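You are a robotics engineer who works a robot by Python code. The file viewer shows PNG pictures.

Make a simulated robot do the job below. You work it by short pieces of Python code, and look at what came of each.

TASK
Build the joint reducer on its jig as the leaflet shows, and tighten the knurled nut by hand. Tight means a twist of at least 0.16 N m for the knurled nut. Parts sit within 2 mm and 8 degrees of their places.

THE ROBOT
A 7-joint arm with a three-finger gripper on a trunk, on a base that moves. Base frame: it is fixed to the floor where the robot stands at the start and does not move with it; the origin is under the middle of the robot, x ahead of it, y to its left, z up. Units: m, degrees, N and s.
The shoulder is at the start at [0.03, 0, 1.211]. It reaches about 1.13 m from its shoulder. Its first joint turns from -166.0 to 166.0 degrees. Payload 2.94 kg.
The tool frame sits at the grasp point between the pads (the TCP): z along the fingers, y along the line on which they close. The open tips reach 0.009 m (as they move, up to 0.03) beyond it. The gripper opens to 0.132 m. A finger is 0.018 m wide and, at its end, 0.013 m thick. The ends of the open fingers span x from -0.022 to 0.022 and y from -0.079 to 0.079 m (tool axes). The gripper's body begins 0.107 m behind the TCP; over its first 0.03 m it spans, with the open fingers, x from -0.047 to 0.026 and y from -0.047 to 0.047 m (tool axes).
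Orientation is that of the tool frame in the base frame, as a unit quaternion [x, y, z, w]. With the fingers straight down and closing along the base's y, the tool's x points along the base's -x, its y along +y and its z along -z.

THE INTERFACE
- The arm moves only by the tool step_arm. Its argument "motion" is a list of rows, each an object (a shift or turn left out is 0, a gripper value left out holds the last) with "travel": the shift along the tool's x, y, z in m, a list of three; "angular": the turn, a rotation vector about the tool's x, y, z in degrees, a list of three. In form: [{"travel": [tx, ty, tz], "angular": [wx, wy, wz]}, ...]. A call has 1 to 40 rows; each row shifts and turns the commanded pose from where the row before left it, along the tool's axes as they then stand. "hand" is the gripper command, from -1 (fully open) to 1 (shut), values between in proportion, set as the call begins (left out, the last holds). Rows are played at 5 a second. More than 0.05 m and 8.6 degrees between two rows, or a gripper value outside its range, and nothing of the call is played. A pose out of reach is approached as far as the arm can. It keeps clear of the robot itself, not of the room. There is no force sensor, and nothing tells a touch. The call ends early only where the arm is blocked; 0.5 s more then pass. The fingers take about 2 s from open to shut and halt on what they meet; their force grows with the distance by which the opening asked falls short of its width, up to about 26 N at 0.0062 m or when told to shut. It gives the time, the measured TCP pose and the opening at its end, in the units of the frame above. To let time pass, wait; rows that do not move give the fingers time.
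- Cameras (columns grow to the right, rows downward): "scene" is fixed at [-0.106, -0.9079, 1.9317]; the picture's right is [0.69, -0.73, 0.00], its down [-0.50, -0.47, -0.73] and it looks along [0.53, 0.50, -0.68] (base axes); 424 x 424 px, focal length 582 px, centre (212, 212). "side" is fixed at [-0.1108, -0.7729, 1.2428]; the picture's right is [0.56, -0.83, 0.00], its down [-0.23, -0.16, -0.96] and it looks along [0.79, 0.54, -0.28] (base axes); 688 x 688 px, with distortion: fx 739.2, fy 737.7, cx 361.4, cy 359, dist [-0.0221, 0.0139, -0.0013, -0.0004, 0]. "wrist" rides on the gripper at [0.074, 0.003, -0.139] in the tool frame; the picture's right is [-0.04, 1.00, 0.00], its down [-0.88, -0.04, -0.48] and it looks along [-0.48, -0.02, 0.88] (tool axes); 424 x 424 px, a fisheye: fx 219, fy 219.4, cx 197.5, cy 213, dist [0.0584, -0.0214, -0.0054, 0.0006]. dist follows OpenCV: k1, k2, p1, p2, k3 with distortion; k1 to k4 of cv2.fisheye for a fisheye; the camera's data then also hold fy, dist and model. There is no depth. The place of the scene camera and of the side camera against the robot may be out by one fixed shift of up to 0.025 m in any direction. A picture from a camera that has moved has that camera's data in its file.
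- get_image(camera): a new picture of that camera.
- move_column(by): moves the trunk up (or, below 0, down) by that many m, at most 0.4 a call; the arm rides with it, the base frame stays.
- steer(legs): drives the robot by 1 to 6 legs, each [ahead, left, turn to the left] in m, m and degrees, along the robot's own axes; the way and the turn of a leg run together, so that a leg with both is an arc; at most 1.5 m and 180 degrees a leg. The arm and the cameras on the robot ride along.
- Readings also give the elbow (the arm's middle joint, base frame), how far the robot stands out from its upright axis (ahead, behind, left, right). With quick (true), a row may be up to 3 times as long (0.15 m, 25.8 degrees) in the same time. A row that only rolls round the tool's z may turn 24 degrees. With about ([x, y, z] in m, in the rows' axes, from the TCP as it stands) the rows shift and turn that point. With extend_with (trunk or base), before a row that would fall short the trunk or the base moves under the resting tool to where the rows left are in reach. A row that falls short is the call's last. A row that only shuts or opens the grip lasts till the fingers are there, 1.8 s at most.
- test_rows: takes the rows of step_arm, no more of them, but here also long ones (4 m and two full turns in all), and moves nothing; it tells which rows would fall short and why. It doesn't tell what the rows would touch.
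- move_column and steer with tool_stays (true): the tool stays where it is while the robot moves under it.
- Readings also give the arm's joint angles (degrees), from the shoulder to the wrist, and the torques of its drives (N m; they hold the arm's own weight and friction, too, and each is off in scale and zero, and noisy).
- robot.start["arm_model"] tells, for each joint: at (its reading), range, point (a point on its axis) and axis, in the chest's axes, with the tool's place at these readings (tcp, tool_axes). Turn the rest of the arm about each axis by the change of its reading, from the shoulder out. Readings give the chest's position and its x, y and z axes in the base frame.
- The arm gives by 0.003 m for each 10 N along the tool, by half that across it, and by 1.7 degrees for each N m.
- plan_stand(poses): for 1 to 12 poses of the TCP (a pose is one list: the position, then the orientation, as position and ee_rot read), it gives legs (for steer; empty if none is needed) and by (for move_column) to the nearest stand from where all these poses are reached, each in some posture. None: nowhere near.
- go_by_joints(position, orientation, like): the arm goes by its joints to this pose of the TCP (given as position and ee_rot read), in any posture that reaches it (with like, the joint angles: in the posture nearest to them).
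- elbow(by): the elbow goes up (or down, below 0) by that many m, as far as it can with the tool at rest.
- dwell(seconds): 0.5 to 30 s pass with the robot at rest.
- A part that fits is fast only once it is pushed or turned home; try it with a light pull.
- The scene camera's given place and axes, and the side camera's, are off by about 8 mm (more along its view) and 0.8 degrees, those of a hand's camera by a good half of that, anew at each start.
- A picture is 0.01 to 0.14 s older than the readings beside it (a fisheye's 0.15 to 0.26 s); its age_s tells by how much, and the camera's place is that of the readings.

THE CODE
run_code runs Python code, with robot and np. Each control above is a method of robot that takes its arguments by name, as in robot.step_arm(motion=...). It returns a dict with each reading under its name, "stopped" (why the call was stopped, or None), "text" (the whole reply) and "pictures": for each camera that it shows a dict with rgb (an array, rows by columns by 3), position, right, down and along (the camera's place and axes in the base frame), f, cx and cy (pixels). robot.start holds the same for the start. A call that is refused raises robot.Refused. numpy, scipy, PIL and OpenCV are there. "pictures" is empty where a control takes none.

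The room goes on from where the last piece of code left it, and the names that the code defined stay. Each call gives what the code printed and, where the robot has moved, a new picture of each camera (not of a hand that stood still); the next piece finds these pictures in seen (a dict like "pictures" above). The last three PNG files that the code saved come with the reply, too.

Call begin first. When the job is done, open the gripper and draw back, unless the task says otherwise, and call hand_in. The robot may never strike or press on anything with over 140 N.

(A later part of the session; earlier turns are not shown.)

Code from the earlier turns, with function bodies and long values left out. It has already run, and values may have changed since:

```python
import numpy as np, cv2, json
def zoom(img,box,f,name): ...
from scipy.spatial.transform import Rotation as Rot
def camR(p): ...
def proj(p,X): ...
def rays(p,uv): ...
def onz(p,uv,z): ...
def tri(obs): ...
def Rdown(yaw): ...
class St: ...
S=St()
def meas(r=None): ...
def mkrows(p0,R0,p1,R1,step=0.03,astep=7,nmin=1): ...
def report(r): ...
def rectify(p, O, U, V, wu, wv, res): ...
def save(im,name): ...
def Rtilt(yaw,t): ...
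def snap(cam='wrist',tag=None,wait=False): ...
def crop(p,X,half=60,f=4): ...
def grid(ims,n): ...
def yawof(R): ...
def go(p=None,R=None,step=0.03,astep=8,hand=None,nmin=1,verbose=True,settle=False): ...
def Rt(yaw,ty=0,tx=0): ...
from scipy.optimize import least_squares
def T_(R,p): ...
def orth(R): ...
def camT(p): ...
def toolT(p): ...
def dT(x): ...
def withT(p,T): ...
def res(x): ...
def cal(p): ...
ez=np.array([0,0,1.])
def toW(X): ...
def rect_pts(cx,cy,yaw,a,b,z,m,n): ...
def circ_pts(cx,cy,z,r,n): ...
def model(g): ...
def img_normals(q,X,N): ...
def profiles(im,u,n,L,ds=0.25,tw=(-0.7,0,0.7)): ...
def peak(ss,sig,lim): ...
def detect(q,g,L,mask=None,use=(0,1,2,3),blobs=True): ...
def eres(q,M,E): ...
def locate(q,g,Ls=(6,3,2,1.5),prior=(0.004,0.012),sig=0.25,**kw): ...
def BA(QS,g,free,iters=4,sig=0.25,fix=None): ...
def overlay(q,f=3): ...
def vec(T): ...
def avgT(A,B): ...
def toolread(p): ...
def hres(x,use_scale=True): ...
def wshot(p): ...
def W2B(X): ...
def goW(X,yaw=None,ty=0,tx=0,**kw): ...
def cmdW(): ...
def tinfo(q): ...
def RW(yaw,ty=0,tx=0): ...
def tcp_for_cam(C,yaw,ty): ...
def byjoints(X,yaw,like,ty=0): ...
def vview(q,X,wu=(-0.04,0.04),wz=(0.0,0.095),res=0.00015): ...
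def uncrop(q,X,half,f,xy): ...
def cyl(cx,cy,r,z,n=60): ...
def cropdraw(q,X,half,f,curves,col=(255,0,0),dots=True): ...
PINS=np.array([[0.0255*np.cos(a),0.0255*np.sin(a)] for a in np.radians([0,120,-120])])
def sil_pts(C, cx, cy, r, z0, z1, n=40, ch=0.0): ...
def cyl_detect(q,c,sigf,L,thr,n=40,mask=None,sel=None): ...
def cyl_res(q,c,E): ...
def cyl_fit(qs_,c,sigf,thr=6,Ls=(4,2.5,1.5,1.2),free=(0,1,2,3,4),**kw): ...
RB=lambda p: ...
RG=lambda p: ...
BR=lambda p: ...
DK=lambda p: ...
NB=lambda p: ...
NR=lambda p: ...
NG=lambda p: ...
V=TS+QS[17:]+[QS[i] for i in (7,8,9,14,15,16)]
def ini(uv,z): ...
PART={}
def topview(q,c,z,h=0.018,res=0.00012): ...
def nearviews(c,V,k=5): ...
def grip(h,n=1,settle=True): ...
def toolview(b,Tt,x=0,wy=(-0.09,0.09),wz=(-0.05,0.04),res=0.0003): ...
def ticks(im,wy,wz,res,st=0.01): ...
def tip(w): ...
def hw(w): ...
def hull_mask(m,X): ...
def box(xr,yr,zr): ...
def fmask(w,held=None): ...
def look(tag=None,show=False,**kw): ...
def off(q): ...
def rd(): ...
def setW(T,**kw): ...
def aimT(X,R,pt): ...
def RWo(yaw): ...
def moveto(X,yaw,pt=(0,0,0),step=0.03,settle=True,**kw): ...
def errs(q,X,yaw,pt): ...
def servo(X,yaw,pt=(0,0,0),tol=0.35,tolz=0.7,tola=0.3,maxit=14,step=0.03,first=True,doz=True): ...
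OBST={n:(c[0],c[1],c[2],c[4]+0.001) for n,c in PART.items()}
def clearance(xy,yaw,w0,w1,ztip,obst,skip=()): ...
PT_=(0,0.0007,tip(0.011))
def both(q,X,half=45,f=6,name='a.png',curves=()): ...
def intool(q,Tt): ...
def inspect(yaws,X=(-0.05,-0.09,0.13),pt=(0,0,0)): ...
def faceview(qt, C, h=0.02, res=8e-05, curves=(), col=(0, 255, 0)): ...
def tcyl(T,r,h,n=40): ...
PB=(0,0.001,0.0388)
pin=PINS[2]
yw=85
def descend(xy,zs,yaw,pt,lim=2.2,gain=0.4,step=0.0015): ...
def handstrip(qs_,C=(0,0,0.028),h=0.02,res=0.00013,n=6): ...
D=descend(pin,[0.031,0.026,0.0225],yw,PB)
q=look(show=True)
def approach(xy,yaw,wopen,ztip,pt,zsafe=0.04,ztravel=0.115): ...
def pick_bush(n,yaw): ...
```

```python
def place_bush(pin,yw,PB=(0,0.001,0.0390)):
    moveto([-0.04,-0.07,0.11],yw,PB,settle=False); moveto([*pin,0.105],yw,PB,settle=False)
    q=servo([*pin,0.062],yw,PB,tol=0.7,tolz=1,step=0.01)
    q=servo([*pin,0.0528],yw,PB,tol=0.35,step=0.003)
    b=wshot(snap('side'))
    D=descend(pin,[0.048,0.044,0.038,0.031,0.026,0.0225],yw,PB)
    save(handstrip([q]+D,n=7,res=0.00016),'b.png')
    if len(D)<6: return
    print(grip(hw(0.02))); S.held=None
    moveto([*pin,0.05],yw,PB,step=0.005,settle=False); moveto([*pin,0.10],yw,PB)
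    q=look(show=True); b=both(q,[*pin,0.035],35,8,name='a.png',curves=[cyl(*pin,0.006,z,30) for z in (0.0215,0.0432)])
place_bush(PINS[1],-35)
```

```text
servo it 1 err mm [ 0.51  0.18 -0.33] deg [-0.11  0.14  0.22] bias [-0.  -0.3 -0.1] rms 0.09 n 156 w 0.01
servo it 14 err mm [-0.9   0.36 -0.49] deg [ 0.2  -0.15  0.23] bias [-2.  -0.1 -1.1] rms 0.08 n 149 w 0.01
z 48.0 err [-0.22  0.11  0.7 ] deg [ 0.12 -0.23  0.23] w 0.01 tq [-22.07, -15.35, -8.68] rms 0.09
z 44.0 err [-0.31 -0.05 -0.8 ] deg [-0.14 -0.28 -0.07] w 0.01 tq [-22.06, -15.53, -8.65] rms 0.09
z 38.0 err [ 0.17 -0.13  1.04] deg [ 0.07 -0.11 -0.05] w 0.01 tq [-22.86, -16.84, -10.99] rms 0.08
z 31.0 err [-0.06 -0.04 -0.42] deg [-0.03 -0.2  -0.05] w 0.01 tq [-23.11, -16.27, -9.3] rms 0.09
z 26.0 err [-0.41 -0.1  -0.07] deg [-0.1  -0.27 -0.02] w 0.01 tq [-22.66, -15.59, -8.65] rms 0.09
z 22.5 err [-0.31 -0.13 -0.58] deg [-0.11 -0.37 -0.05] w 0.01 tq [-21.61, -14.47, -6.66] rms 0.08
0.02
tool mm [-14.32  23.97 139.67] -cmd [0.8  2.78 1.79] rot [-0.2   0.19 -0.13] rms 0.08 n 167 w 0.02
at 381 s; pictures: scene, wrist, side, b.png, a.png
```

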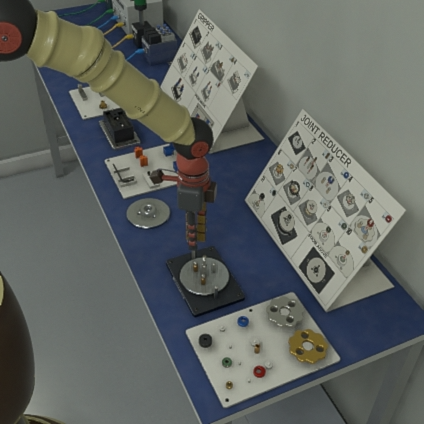

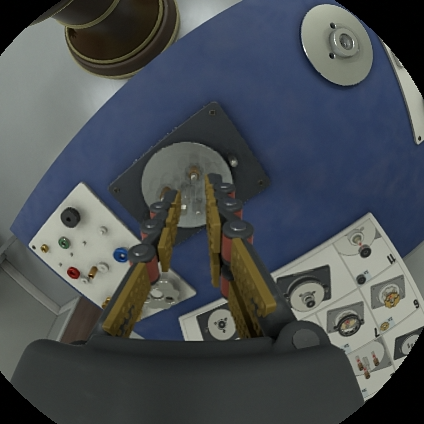

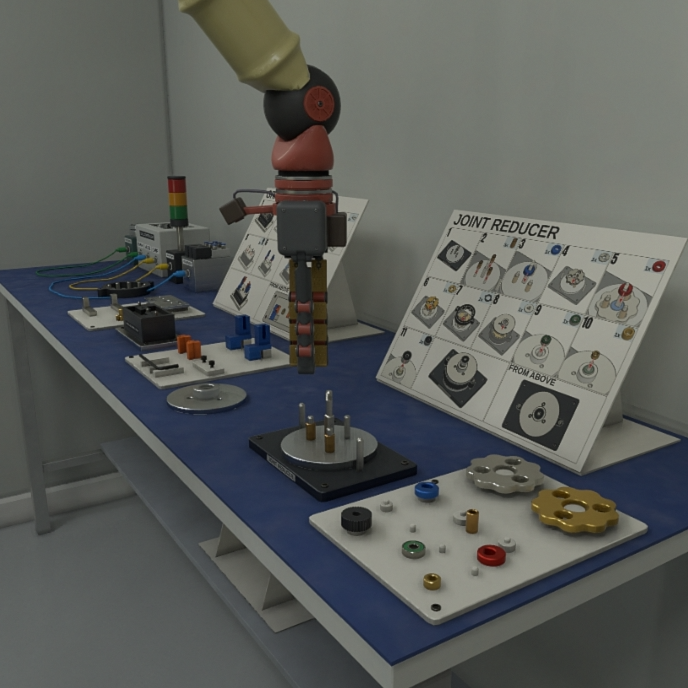

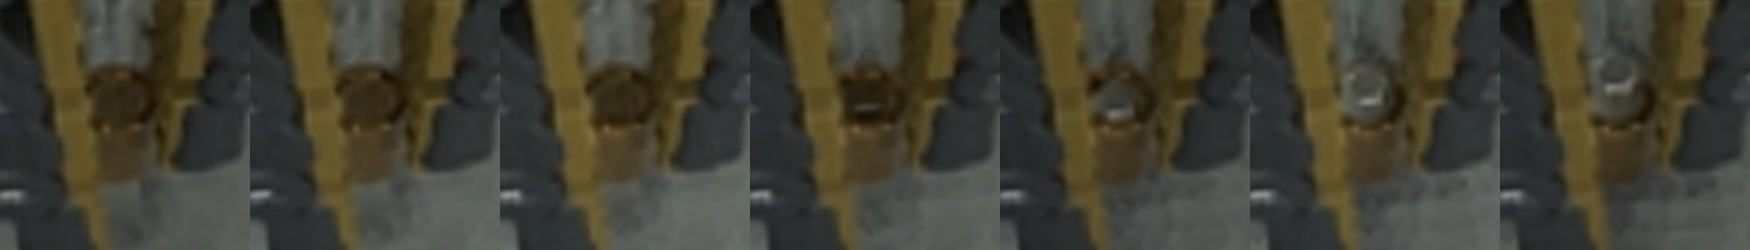

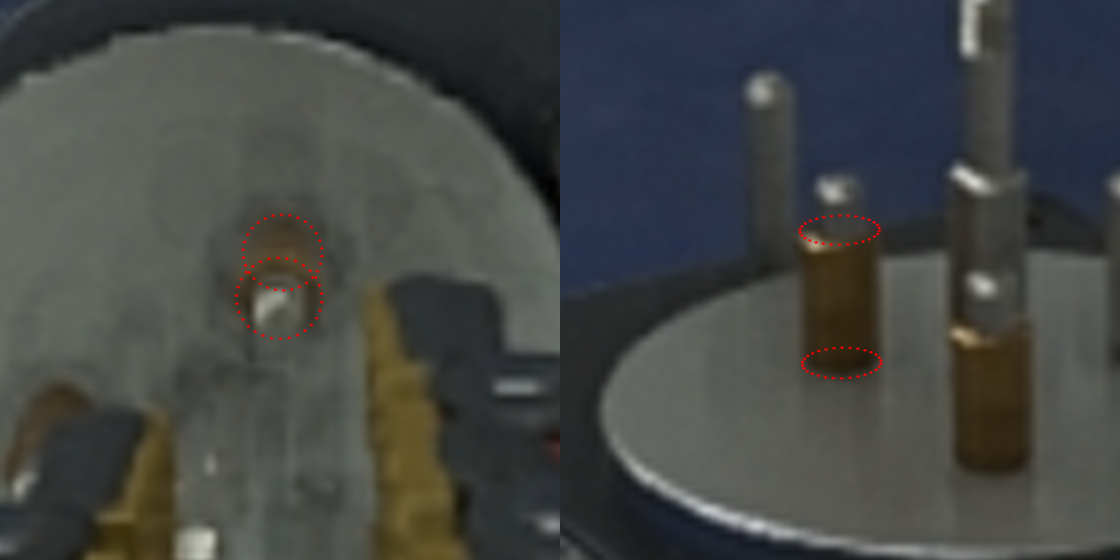

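```python
HIST=[]
def servo(X,yaw,pt=(0,0,0),tol=0.35,tolz=0.7,tola=0.3,maxit=20,step=0.03,first=True,doz=True):
    if first: moveto(X,yaw,pt,step=step)
    H=[]
    for it in range(maxit+1):
        q=look(); e,a=errs(q,X,yaw,pt); H.append(np.r_[S.bias*1000,-e*1000,-np.degrees(a)])
        assert np.linalg.norm(e)<0.008 and q['rms']<0.4,(e,q['rms'])
        k=1+0.06*it
        if (np.hypot(*e[:2])<k*tol/1000 and (abs(e[2])<k*tolz/1000 or not doz) and np.degrees(np.linalg.norm(a))<k*tola) or it==maxit: break
        gn=0.75 if it==0 else (0.45 if it<3 else 0.3)
        S.bias+=gn*e*[1,1,1 if doz else 0]; S.rb+=gn*a*(np.degrees(np.abs(a))>0.1); moveto(X,yaw,pt)
    HIST.append(np.array(H))
    print('servo it',it,'err mm',np.round(-e*1000,2),'deg',np.round(-np.degrees(a),2),'bias',np.round(S.bias*1000,1),'rms %.2f n %d'%(q['rms'],q['nE']),'w',q['w'])
    return q
pick_bush('b3',93)
for h in HIST: print(np.round(h,2))
```

```text
servo it 1 err mm [-0.35  0.1  -0.13] deg [ 0.    0.   -0.14] bias [ 0.  -0.6 -2.5] rms 0.12 n 166 w 0.0218
servo it 1 err mm [0.34 0.13 0.01] deg [ 0.    0.01 -0.13] bias [ 0.1 -0.9 -1.1] rms 0.11 n 149 w 0.0218
0.0151 0.0102 0.0101
tool mm [  22.97 -231.71   44.36] -cmd [0.34 1.47 0.68] rot [-0.2   0.48 -0.42] rms 0.13 n 143 w 0.0101
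[[-1.49  0.02 -1.11 -2.06  0.84  1.81 -0.04  0.04 -0.14]
 [ 0.05 -0.61 -2.47 -0.35  0.1  -0.13  0.    0.   -0.14]]
[[ 0.05 -0.61 -2.47 -0.11  0.44 -1.89 -0.   -0.   -0.13]
 [ 0.13 -0.94 -1.06  0.34  0.13  0.01  0.    0.01 -0.13]]
at 407 s; pictures: scene, wrist, side, b.png, a.png
```

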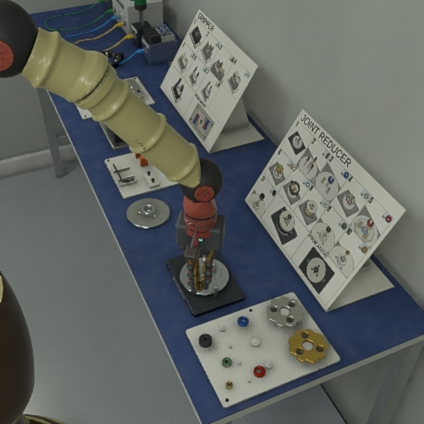

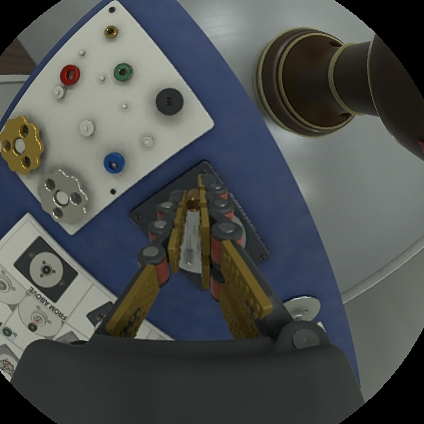

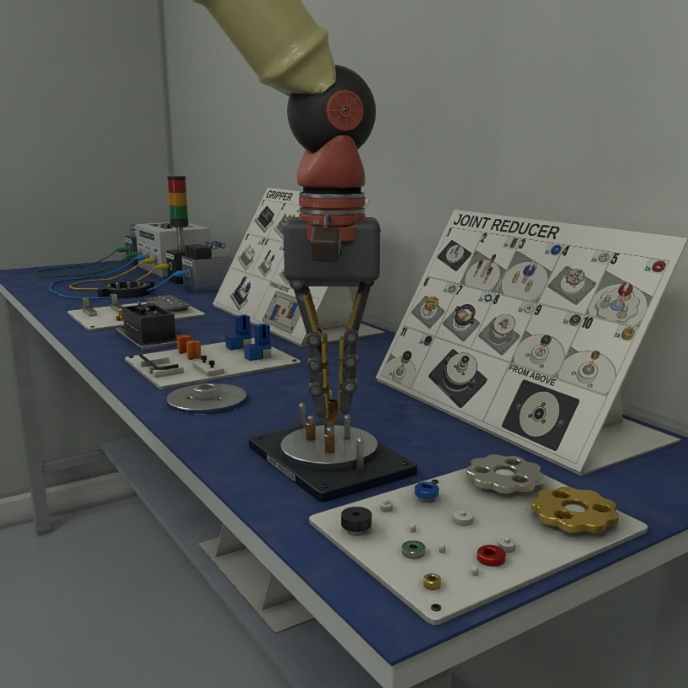

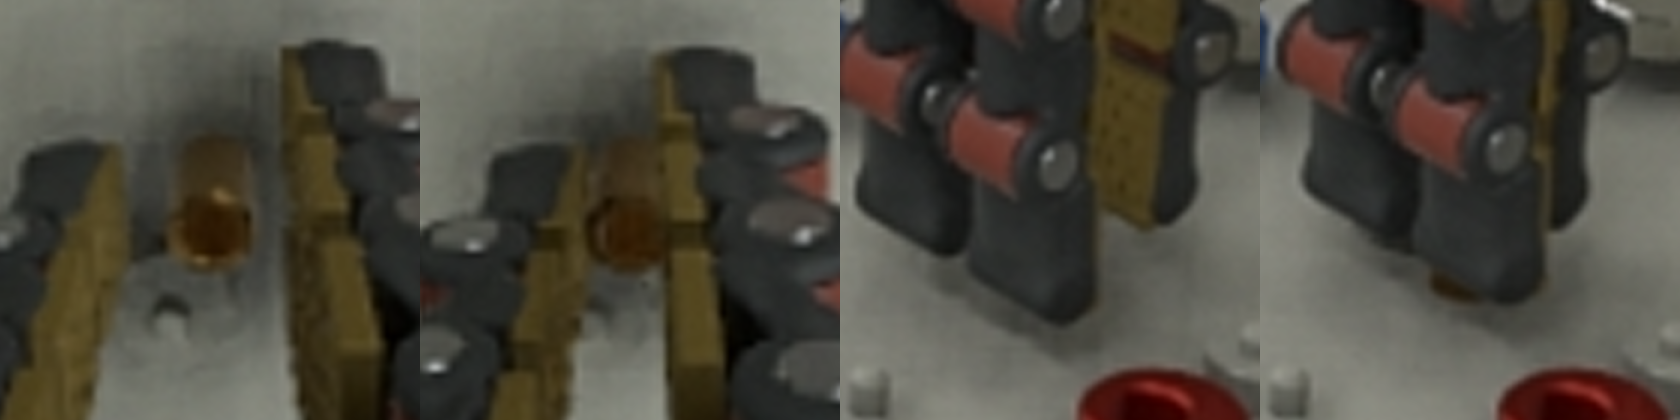

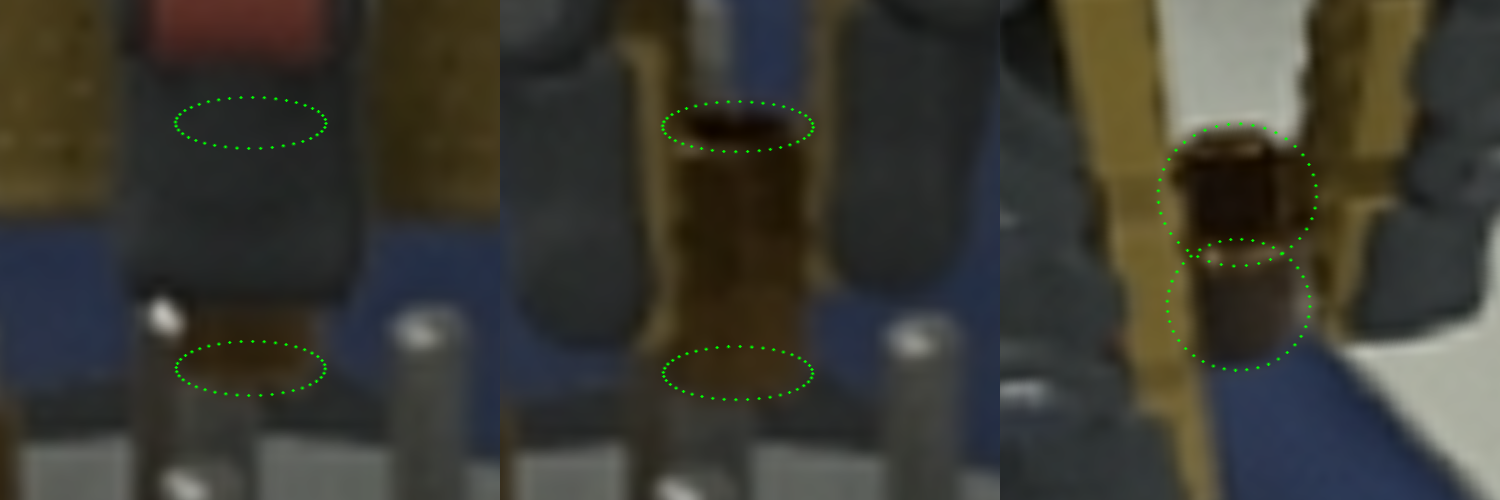

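```python
place_bush(PINS[0],-25)
for n in ('b1','b2','b3'): OBST.pop(n)
def dshape(cx,cy,ang,r,fl,z,n=72):
    t=np.arange(n)*2*np.pi/n; rr=np.where(np.cos(t)>fl/r,fl/np.maximum(np.cos(t),1e-6),r); onflat=np.cos(t)>fl/r
    X=np.stack([cx+rr*np.cos(t+ang),cy+rr*np.sin(t+ang),np.full(n,z)],1); nt=np.where(onflat,0,t)+ang
    return X,np.stack([np.cos(nt),np.sin(nt),0*t],1),np.abs(np.abs((t+np.pi)%(2*np.pi)-np.pi)-np.arccos(fl/r))>0.13
def dhole_fit(V,x0,z0,z1,sigf,thr=4,Ls=(2,1.5,1.0),free=(0,1,2,3,4),maxang=22):
    # see-through edge of a D hole: top rim on the near side, bottom rim on the far side
    x=np.array(x0,float); free=list(free)
    def pts(q,x):
        X,N,ok=dshape(*x,z1); face=((q['position']-X)*N).sum(1)>0; X[:,2]=np.where(face,z1,z0); return X,N,ok
    V=[q for q in V if np.degrees(np.arctan2(np.linalg.norm(q['position'][:2]-x[:2]),abs(q['position'][2]-z1)))<maxang and 15<proj(q,[x[0],x[1],z1])[0][1]]
    for L in Ls:
        Es=[]
        for q in V:
            X,N,ok=pts(q,x); u,nn=img_normals(q,X,N); ss,pr=profiles(q['rgb'].astype(np.float32),u,nn,L+3,tw=(0,)); s0,amp,k=peak(ss,sigf(pr),L); ok=ok&(amp>thr); Es.append((q,ok,u+nn*s0[:,None],nn))
        def f(y):
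            xx=x.copy(); xx[free]=y; return np.concatenate([((proj(q,pts(q,xx)[0])-u)*nn).sum(1)[ok] for q,ok,u,nn in Es])
        so=least_squares(f,x[free],loss='cauchy',f_scale=0.25,x_scale=np.array([1e-3,1e-3,0.1,1e-3,1e-3])[free]); x[free]=so.x
    return x,1.48*np.median(np.abs(so.fun)),len(V)
DH={}
for n,a0,sg,sf in (('red',135,1,lambda p:p[...,0]-p[...,1]*1.2),('blue',-135,-1,lambda p:p[...,2]-p[...,0]*1.2)):
    c=PART[n]; a=np.radians(a0); h0=c[:2]+sg*0.002*np.array([np.cos(a),np.sin(a)])
    x,e,m=dhole_fit(V,[*h0,a,0.0063,0.0047],c[3],c[4],sf); DH[n]=x; d=(x[:2]-c[:2])*sg
    print(n,x[:2]*1000,np.degrees(x[2]),x[3:]*1000,e,m,'ecc',np.linalg.norm(d)*1000,np.degrees(np.arctan2(d[1],d[0])))
def topdraw(q,c,z,curves,h=0.018,res=0.00012,col=(0,255,0)):
    im=topview(q,c,z,h,res).copy()
    for cv in curves:
        r=cv-q['position']; Xp=q['position']+r*((z-q['position'][2])/r[:,2])[:,None]
        for a in np.stack([c[1]-Xp[:,1]+h,c[0]-Xp[:,0]+h],1)/res: cv2.circle(im,(int(a[0]*8),int(a[1]*8)),6,col,-1,cv2.LINE_AA,3)
    return im
save(grid([topdraw(q,PART[n],PART[n][4],[dshape(*DH[n],PART[n][4],40)[0]],0.015,0.00008) for n in DH for q in nearviews(PART[n],V,4)],4),'c.png')
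```

```text
servo it 1 err mm [ 0.06 -0.17 -0.54] deg [ 0.28  0.03 -0.09] bias [-0.5 -0.7  1.2] rms 0.11 n 184 w 0.0101
servo it 8 err mm [ 0.25 -0.15  0.29] deg [ 0.2  -0.11 -0.07] bias [-1.7 -0.4  1. ] rms 0.09 n 181 w 0.0101
z 48.0 err [ 0.13 -0.05  0.86] deg [ 0.17 -0.09 -0.07] w 0.0101 tq [-23.89, -17.29, -11.57] rms 0.09
z 44.0 err [-0.18 -0.06 -0.52] deg [ 0.04  0.21 -0.02] w 0.0101 tq [-24.05, -17.46, -12.15] rms 0.09
z 38.0 err [-0.21 -0.02  0.13] deg [ 0.03 -0.02 -0.04] w 0.0101 tq [-24.37, -16.58, -9.96] rms 0.11
z 31.0 err [-0.15 -0.1   0.03] deg [ 0.2   0.2  -0.06] w 0.0101 tq [-24.79, -17.61, -11.93] rms 0.10
z 26.0 err [-0.04 -0.33  0.16] deg [ 0.24  0.22 -0.06] w 0.0101 tq [-24.96, -17.63, -12.02] rms 0.12
z 22.5 err [ 0.01 -0.35 -0.33] deg [ 0.26  0.27 -0.09] w 0.0101 tq [-25.07, -17.7, -12.14] rms 0.11
0.0201
tool mm [ 27.84   0.49 141.37] -cmd [4.41 1.64 1.33] rot [-0.18  0.45 -0.4 ] rms 0.08 n 210 w 0.0201
code38:7: RuntimeWarning: invalid value encountered in arccos
  return X,np.stack([np.cos(nt),np.sin(nt),0*t],1),np.abs(np.abs((t+np.pi)%(2*np.pi)-np.pi)-np.arccos(fl/r))>0.13
red [   1.0365 -278.0486] 130.32208065621083 [6.2275 4.5352] 0.25257340822972674 7 ecc 2.4273045317632285 127.29483069269469
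blue [  28.0649 -154.0784] -141.91579013286142 [6.1359 4.3927] 0.32565484849726495 10 ecc 2.683171861233668 -141.57056385041804
at 438 s; pictures: scene, wrist, side, b.png, a.png, c.png
```

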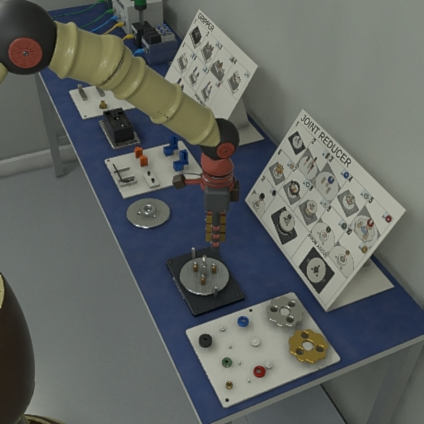

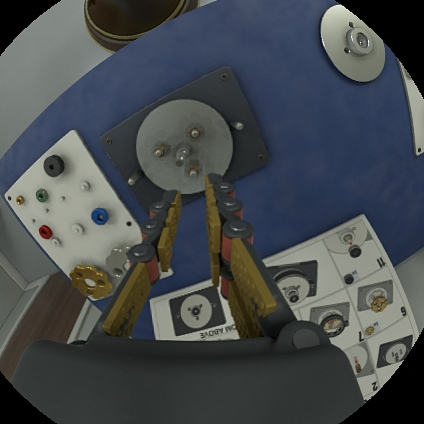

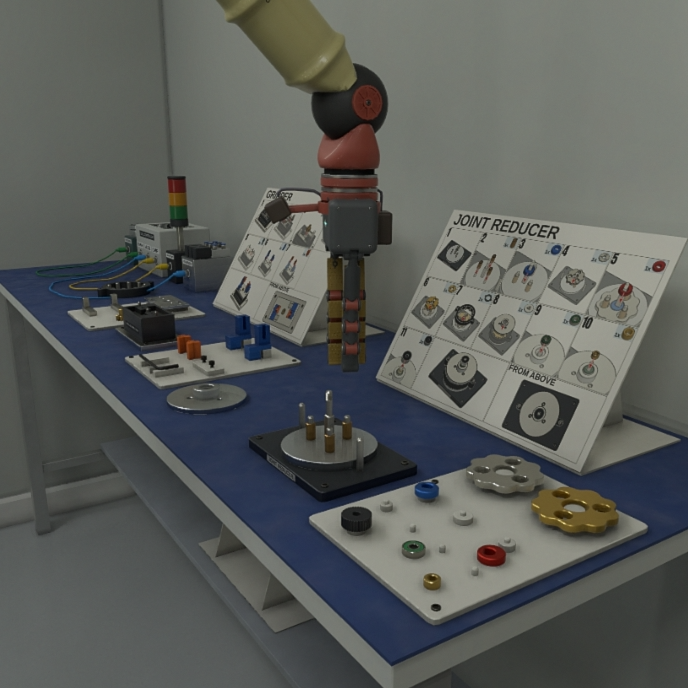

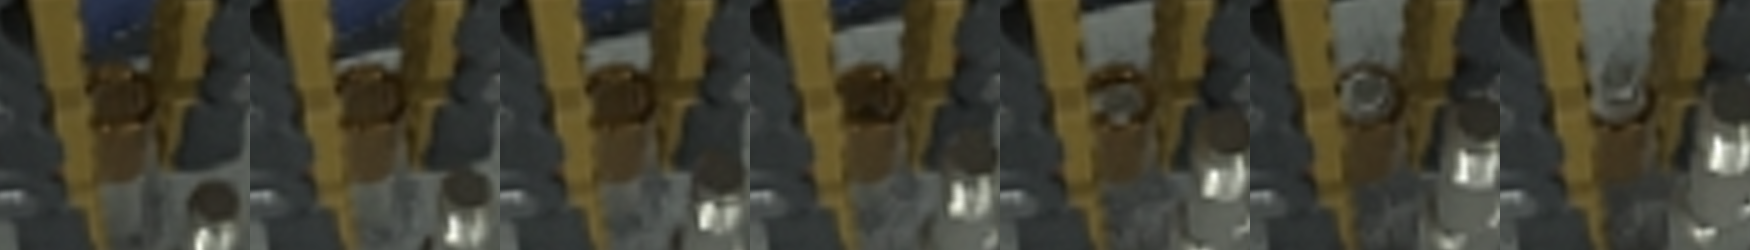

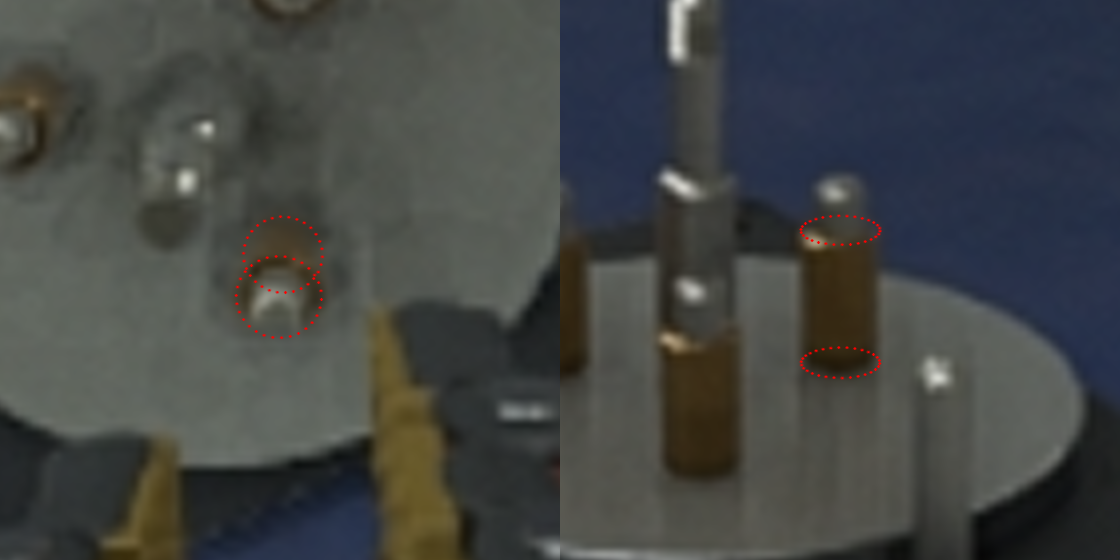

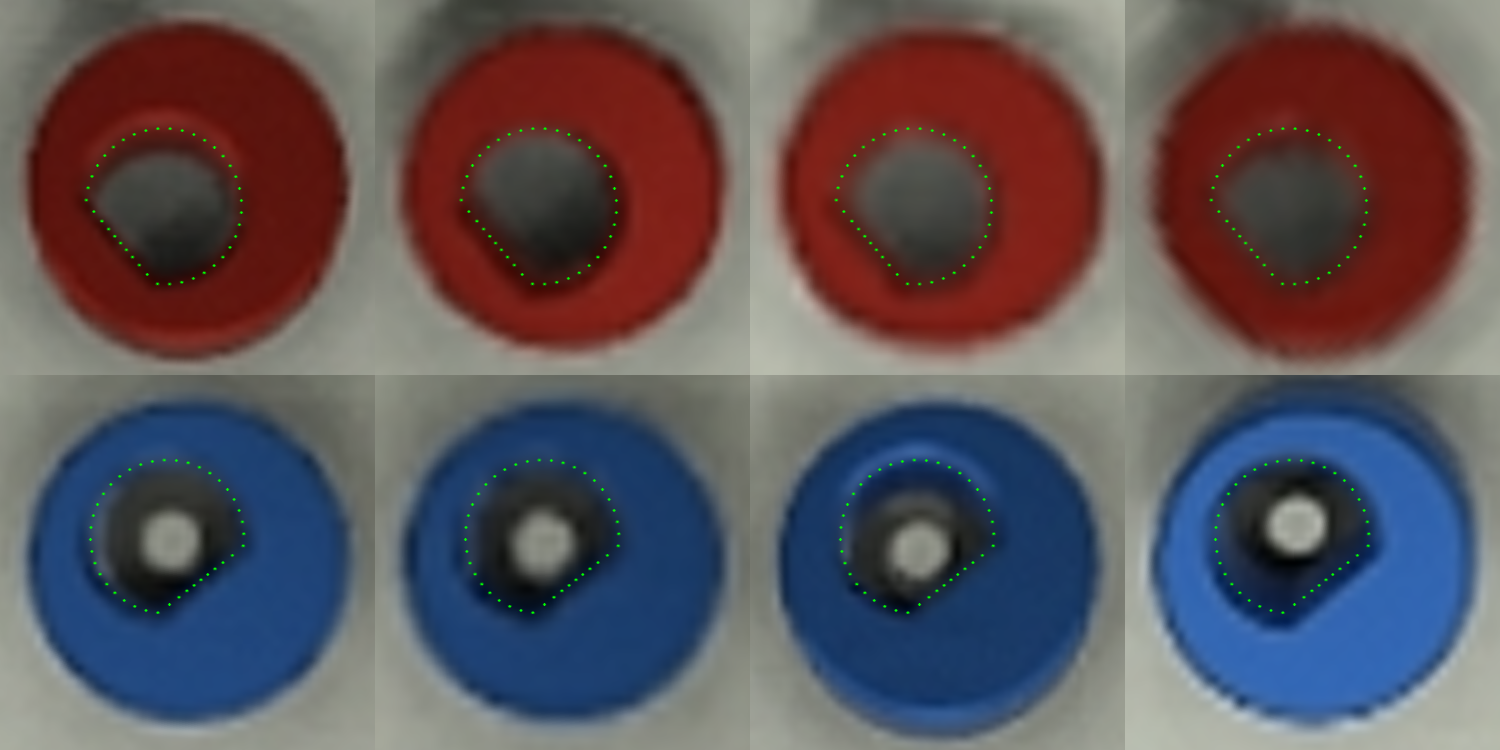

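```python
c=PART['blue']; yw=-141.7+90
print(clearance(c,yw,0.024,0.036,0.0155,OBST,('blue',)))
PTc=(0,0.0003,tip(0.025))
q=approach(c[:2],yw,0.036,0.0155,PTc); b0=wshot(snap('side'))
print(grip(hw(0.029)),grip(hw(0.023)),grip(hw(0.017))); S.held=(0,0,0.014,0.023,0.034)
qg=look(show=True); b1=wshot(snap('side'))
moveto([c[0],c[1],0.03],yw,PTc,step=0.003,settle=False); moveto([c[0],c[1],0.06],yw,PTc,settle=False); moveto([0.045,-0.215,0.06],yw,PTc)
qh=look(show=True)
X=[c[0],c[1],0.02]; save(grid([crop(v,X,35,6) for v in (q,qg,b0,b1)],4),'b.png')
print(np.linalg.inv(qg['tool'])@[c[0],c[1],0.021,1])
save(faceview(intool(qh,qh['tool']),np.array([0,0,0.028]),0.025,0.00006),'a.png')
```

```text
(np.float64(18.6), 'sil')
servo it 2 err mm [0.53 0.34 0.61] deg [-0.08  0.16  0.1 ] bias [-0.2  0.2  1.1] rms 0.09 n 152 w 0.036
servo it 2 err mm [0.1  0.02 0.26] deg [-0.24 -0.13  0.13] bias [-1.  -1.6  0.2] rms 0.10 n 119 w 0.036
0.029 0.0252 0.0252
tool mm [  25.77 -155.2    45.66] -cmd [1.28 2.43 0.17] rot [-0.33  0.64 -0.1 ] rms 0.09 n 122 w 0.0252
tool mm [  45.3  -214.36   91.8 ] -cmd [1.77 2.52 1.8 ] rot [-0.16  0.48 -0.12] rms 0.09 n 161 w 0.0252
[-0.0006 -0.0001  0.0247  1.    ]
at 459 s; pictures: scene, wrist, side, b.png, a.png
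```

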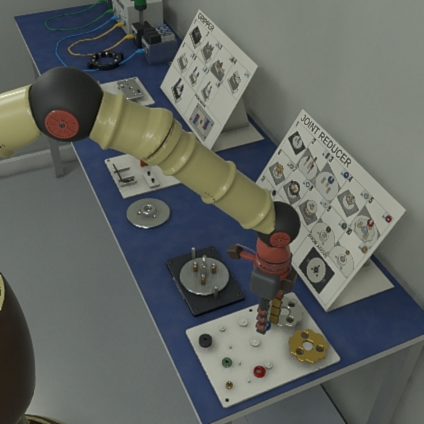

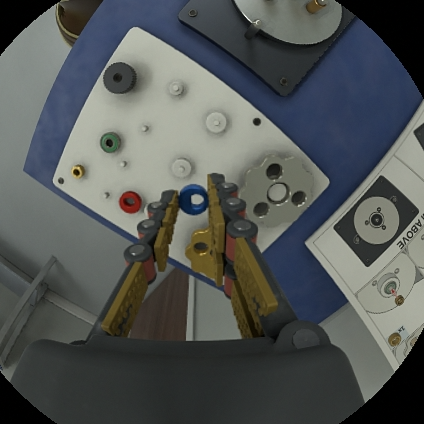

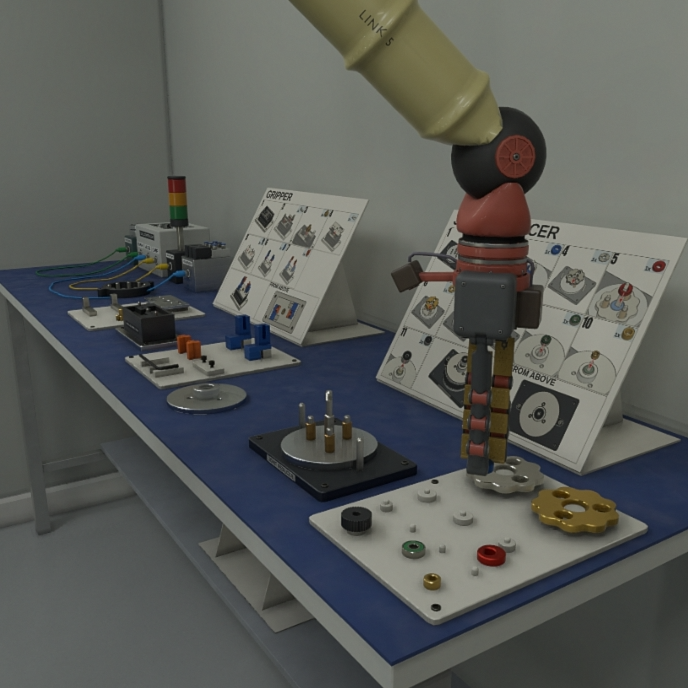

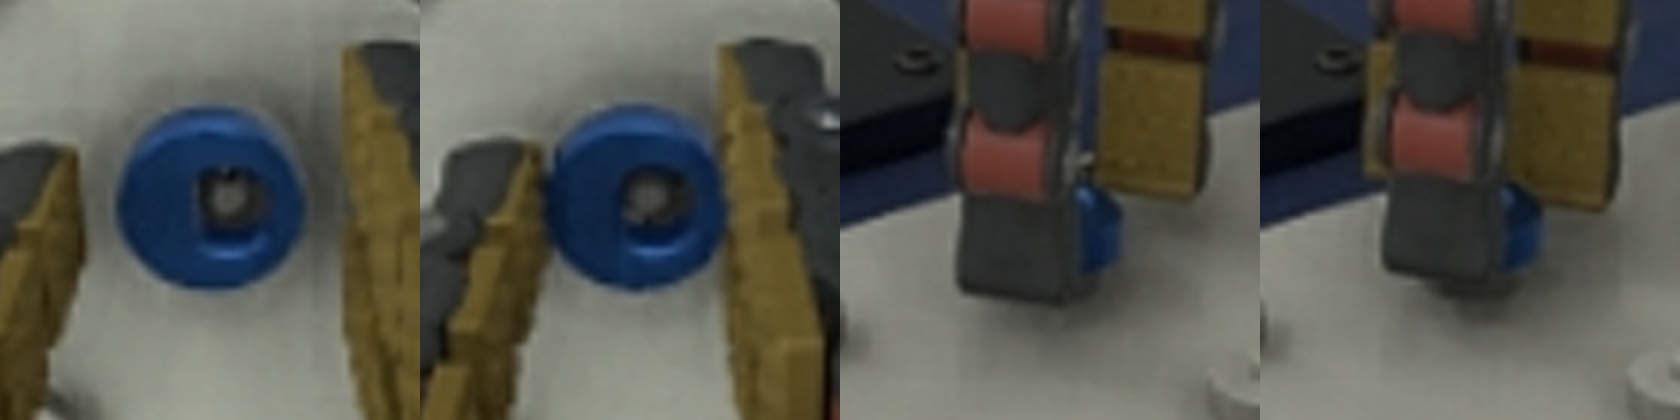

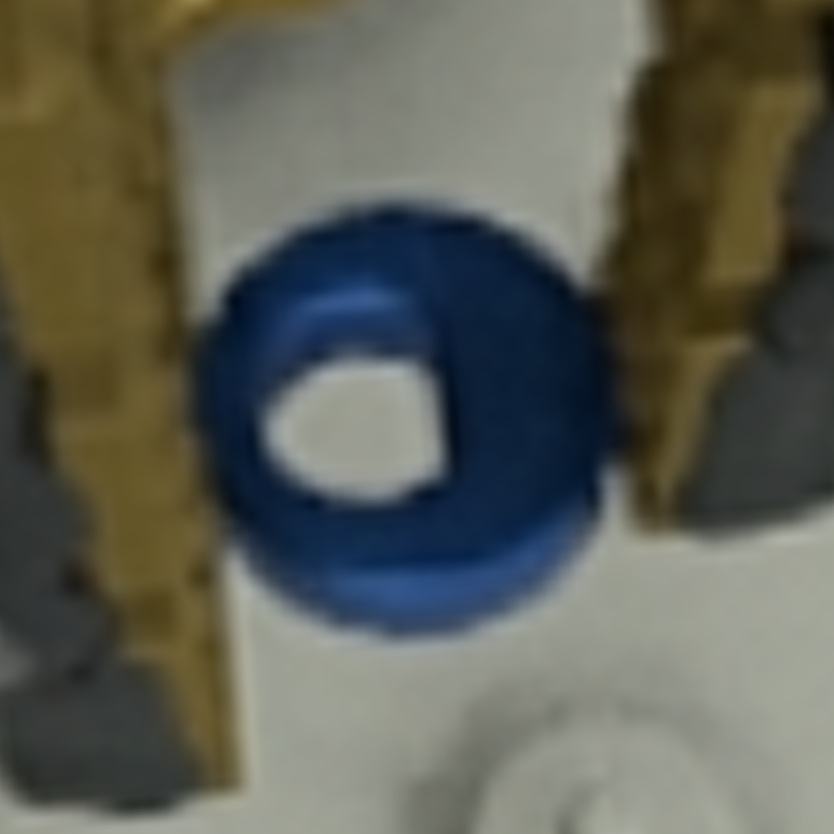

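```python
FL=np.diag([-1.,1,-1,1])
def inH(q,Tt=None): return withT(q,FL@np.linalg.inv(q['tool'] if Tt is None else Tt)@camT(q))
NOM=np.zeros((424,424),bool)
def fit_cam(qh,ztop,sf,sf2,sg,a0):
    qH=inH(qh); z1=ztop-0.0008; z0=ztop-0.0072
    cc,e,m=cyl_fit([qH],[0,0,0.0128,z0,z1],sf,thr=10,free=(0,1,2),mask=NOM,sel=lambda X,N,f:np.abs(N[:,1])<0.8,n=90,Ls=(2,1.5,1))
    a=np.radians(a0); h0=cc[:2]+sg*0.0025*np.array([np.cos(a),np.sin(a)])
    x,e2,_=dhole_fit([qH],[*h0,a,0.0063,0.0045],z0,z1,sf2,thr=10,maxang=40); d=(x[:2]-cc[:2])*sg
    print('outer',cc*1000,round(e,2),'hole',x[:2]*1000,np.degrees(x[2]),x[3:]*1000,round(e2,2),'ecc',np.linalg.norm(d)*1000,np.degrees(np.arctan2(d[1],d[0])))
    return cc,x,topdraw(qH,cc,z1,[dshape(*x,z1,40)[0],dshape(*x,z0,40)[0],cyl(cc[0],cc[1],cc[2],z1),cyl(cc[0],cc[1],cc[2],z0)],0.018,0.00007)
cc,xh,im=fit_cam(qh,-0.0247,NR,NR,-1,-90)
moveto([0.0,-0.2,0.13],yw,settle=False)
INS=inspect([57,-33],X=(0.0,-0.2,0.12)); Th=T_(np.eye(3),[-cc[0],cc[1],0.0319]); cv_=tcyl(Th,0.0128,0.0064,60)
save(np.hstack([im[:500,:500]]+[faceview(b,np.array([0,0,0.028]),curves=cv_) for a,b in INS]),'a.png')
```

```text
outer [  0.3077   0.666   12.8176 -31.9    -25.5   ] 0.14 hole [0.0374 3.1481] -94.31393801196309 [6.1825 4.6731] 0.12 ecc 2.4968180088112604 -83.78516917932038
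at 467 s; pictures: scene, wrist, side, a.png
```

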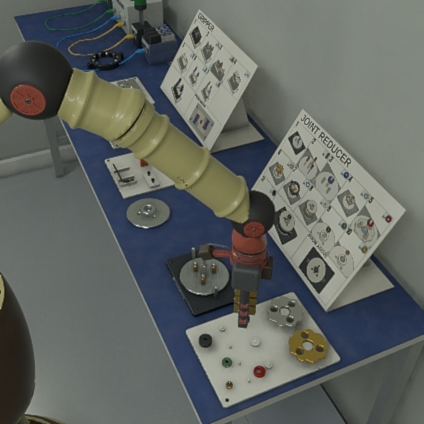

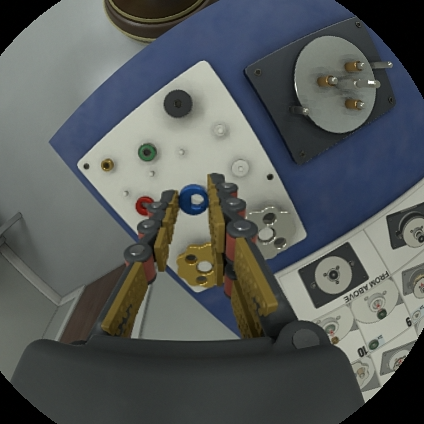

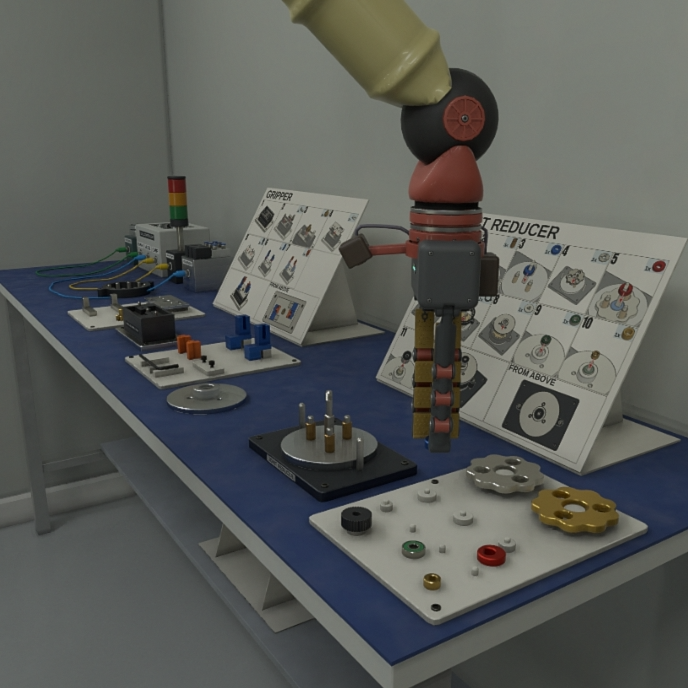

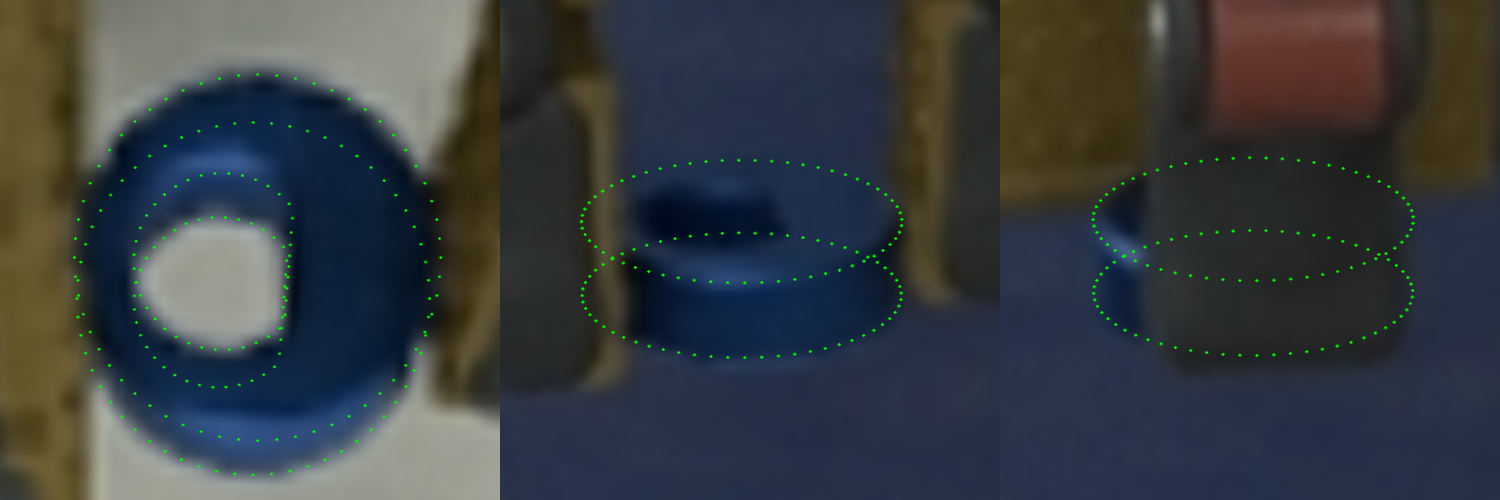

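```python
def flat_line(qH,h,ang,fl,z,sf,trange=(-3.2,2.0)):
    n_=np.array([np.cos(ang),np.sin(ang),0]); t_=np.cross(ez,n_); ts=np.linspace(*trange,12)/1000
    X=np.array([h[0],h[1],z])+n_*fl+ts[:,None]*t_; u,nn=img_normals(qH,X,np.tile(n_,(12,1))); ss,pr=profiles(qH['rgb'].astype(np.float32),u,nn,4,tw=(0,)); s0,amp,k=peak(ss,sf(pr),1.5)
    Y=onz(qH,u+nn*s0[:,None],z)-X; d=Y@n_; pf=np.polyfit(ts,d,1); return np.degrees(ang-np.arctan(pf[0])),np.round(d*1000,2)
moveto([0.045,-0.215,0.12],-51.7,settle=False)
HV=[]
for X in ([0.045,-0.215,0.09],[0.03,-0.21,0.08],[0.02,-0.19,0.08]):
    moveto(X,-51.7); HV.append(look())
for v in [qh]+HV:
    print(flat_line(inH(v),xh[:2],np.radians(-90),0.0046,-0.0319,NR,(-4.2,0.8)))
ims=[topdraw(inH(v),xh,-0.0255,[],0.012,0.00005) for v in [qh]+HV]+[topdraw(inH(v),xh,-0.0255,[],0.012,0.00005) for v in (q,qg)]
save(grid([ticks(i,(-0.012,0.012),(-0.012,0.012),0.00005,0.002) for i in ims],3),'a.png')
```

```text
(np.float64(-106.78564064206631), array([-1.06, -1.06, -1.06, -1.06, -0.15, -0.09,  0.01,  0.07,  0.12,  0.14,  0.14,  0.16]))
(np.float64(-106.82682570017079), array([-1.06, -1.06, -1.06, -1.06, -0.16, -0.09,  0.01,  0.07,  0.12,  0.14,  0.15,  0.16]))
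(np.float64(-106.91484348725534), array([-1.06, -1.06, -1.06, -1.06, -0.17, -0.09,  0.02,  0.07,  0.11,  0.14,  0.16,  0.18]))
(np.float64(-107.17904955010994), array([-1.06, -1.06, -1.06, -1.06, -0.1 , -0.  ,  0.1 ,  0.14,  0.17,  0.17,  0.17,  0.18]))
at 473 s; pictures: scene, wrist, side, a.png
```

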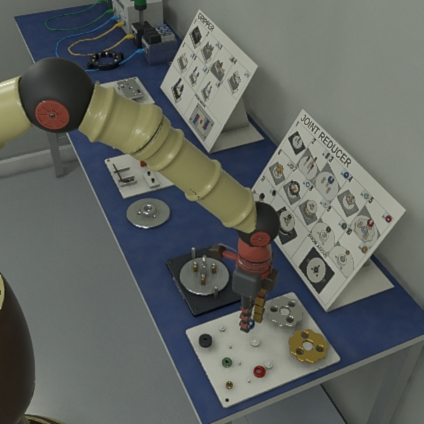

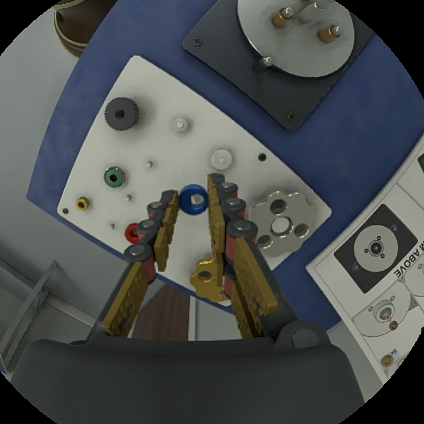

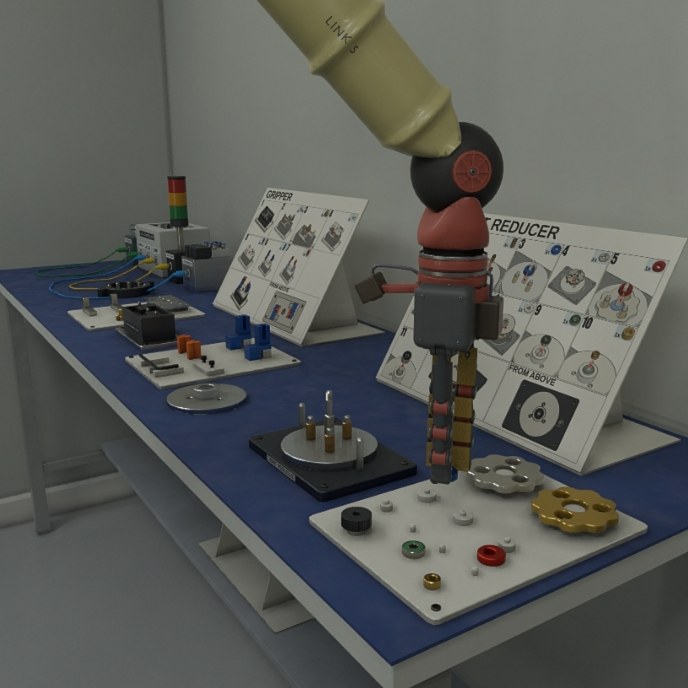

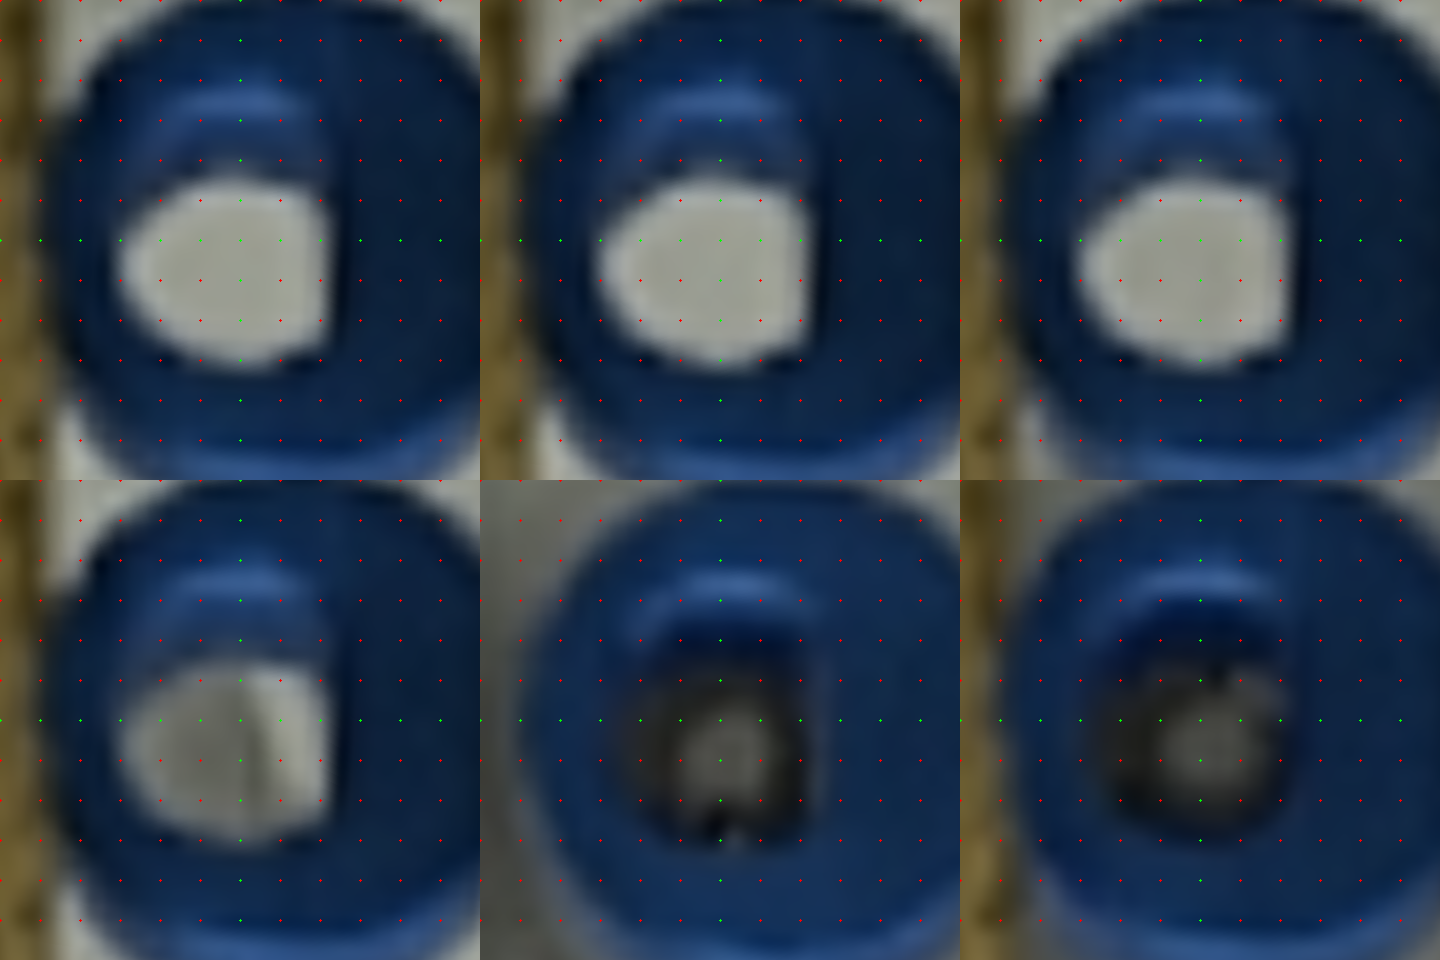

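```python
PC=(-0.00015,0.00315,0.0327); yw=-90
moveto([0.02,-0.19,0.115],-70,PC,settle=False); moveto([0,0,0.115],yw,PC,settle=False)
q=servo([0,0,0.0905],yw,PC,tol=0.45,step=0.01)
b=both(q,[0,0,0.088],30,9,name='a.png')
D=descend((0,0),[0.085,0.078,0.070,0.063],yw,PC,step=0.002)
q=servo([0,0,0.059],yw,PC,tol=0.3,step=0.002)
save(handstrip(D+[q],n=5),'b.png'); b=both(q,[0,0,0.058],30,9,name='c.png')
```

```text
servo it 1 err mm [0.08 0.08 0.54] deg [-0.06  0.21 -0.22] bias [-1.  -1.3  0.8] rms 0.10 n 121 w 0.0252
z 85.0 err [0.51 0.28 0.87] deg [-0.02  0.19 -0.22] w 0.0252 tq [-22.75, -17.11, -11.62] rms 0.12
z 78.0 err [-0.18  0.83  0.46] deg [-0.03  0.17 -0.22] w 0.0252 tq [-22.46, -17.18, -11.7] rms 0.13
z 70.0 err [ 0.54 -0.34  0.18] deg [-0.22 -0.08 -0.22] w 0.0252 tq [-23.38, -17.21, -11.78] rms 0.13
z 63.0 err [ 0.56 -0.33  1.27] deg [-0.19 -0.04 -0.23] w 0.0252 tq [-23.05, -17.48, -12.4] rms 0.11
servo it 10 err mm [-0.33  0.11 -0.62] deg [ 0.1   0.08 -0.01] bias [-1.3 -1.5  0. ] rms 0.13 n 125 w 0.0252
at 497 s; pictures: scene, wrist, side, a.png, b.png, c.png
```

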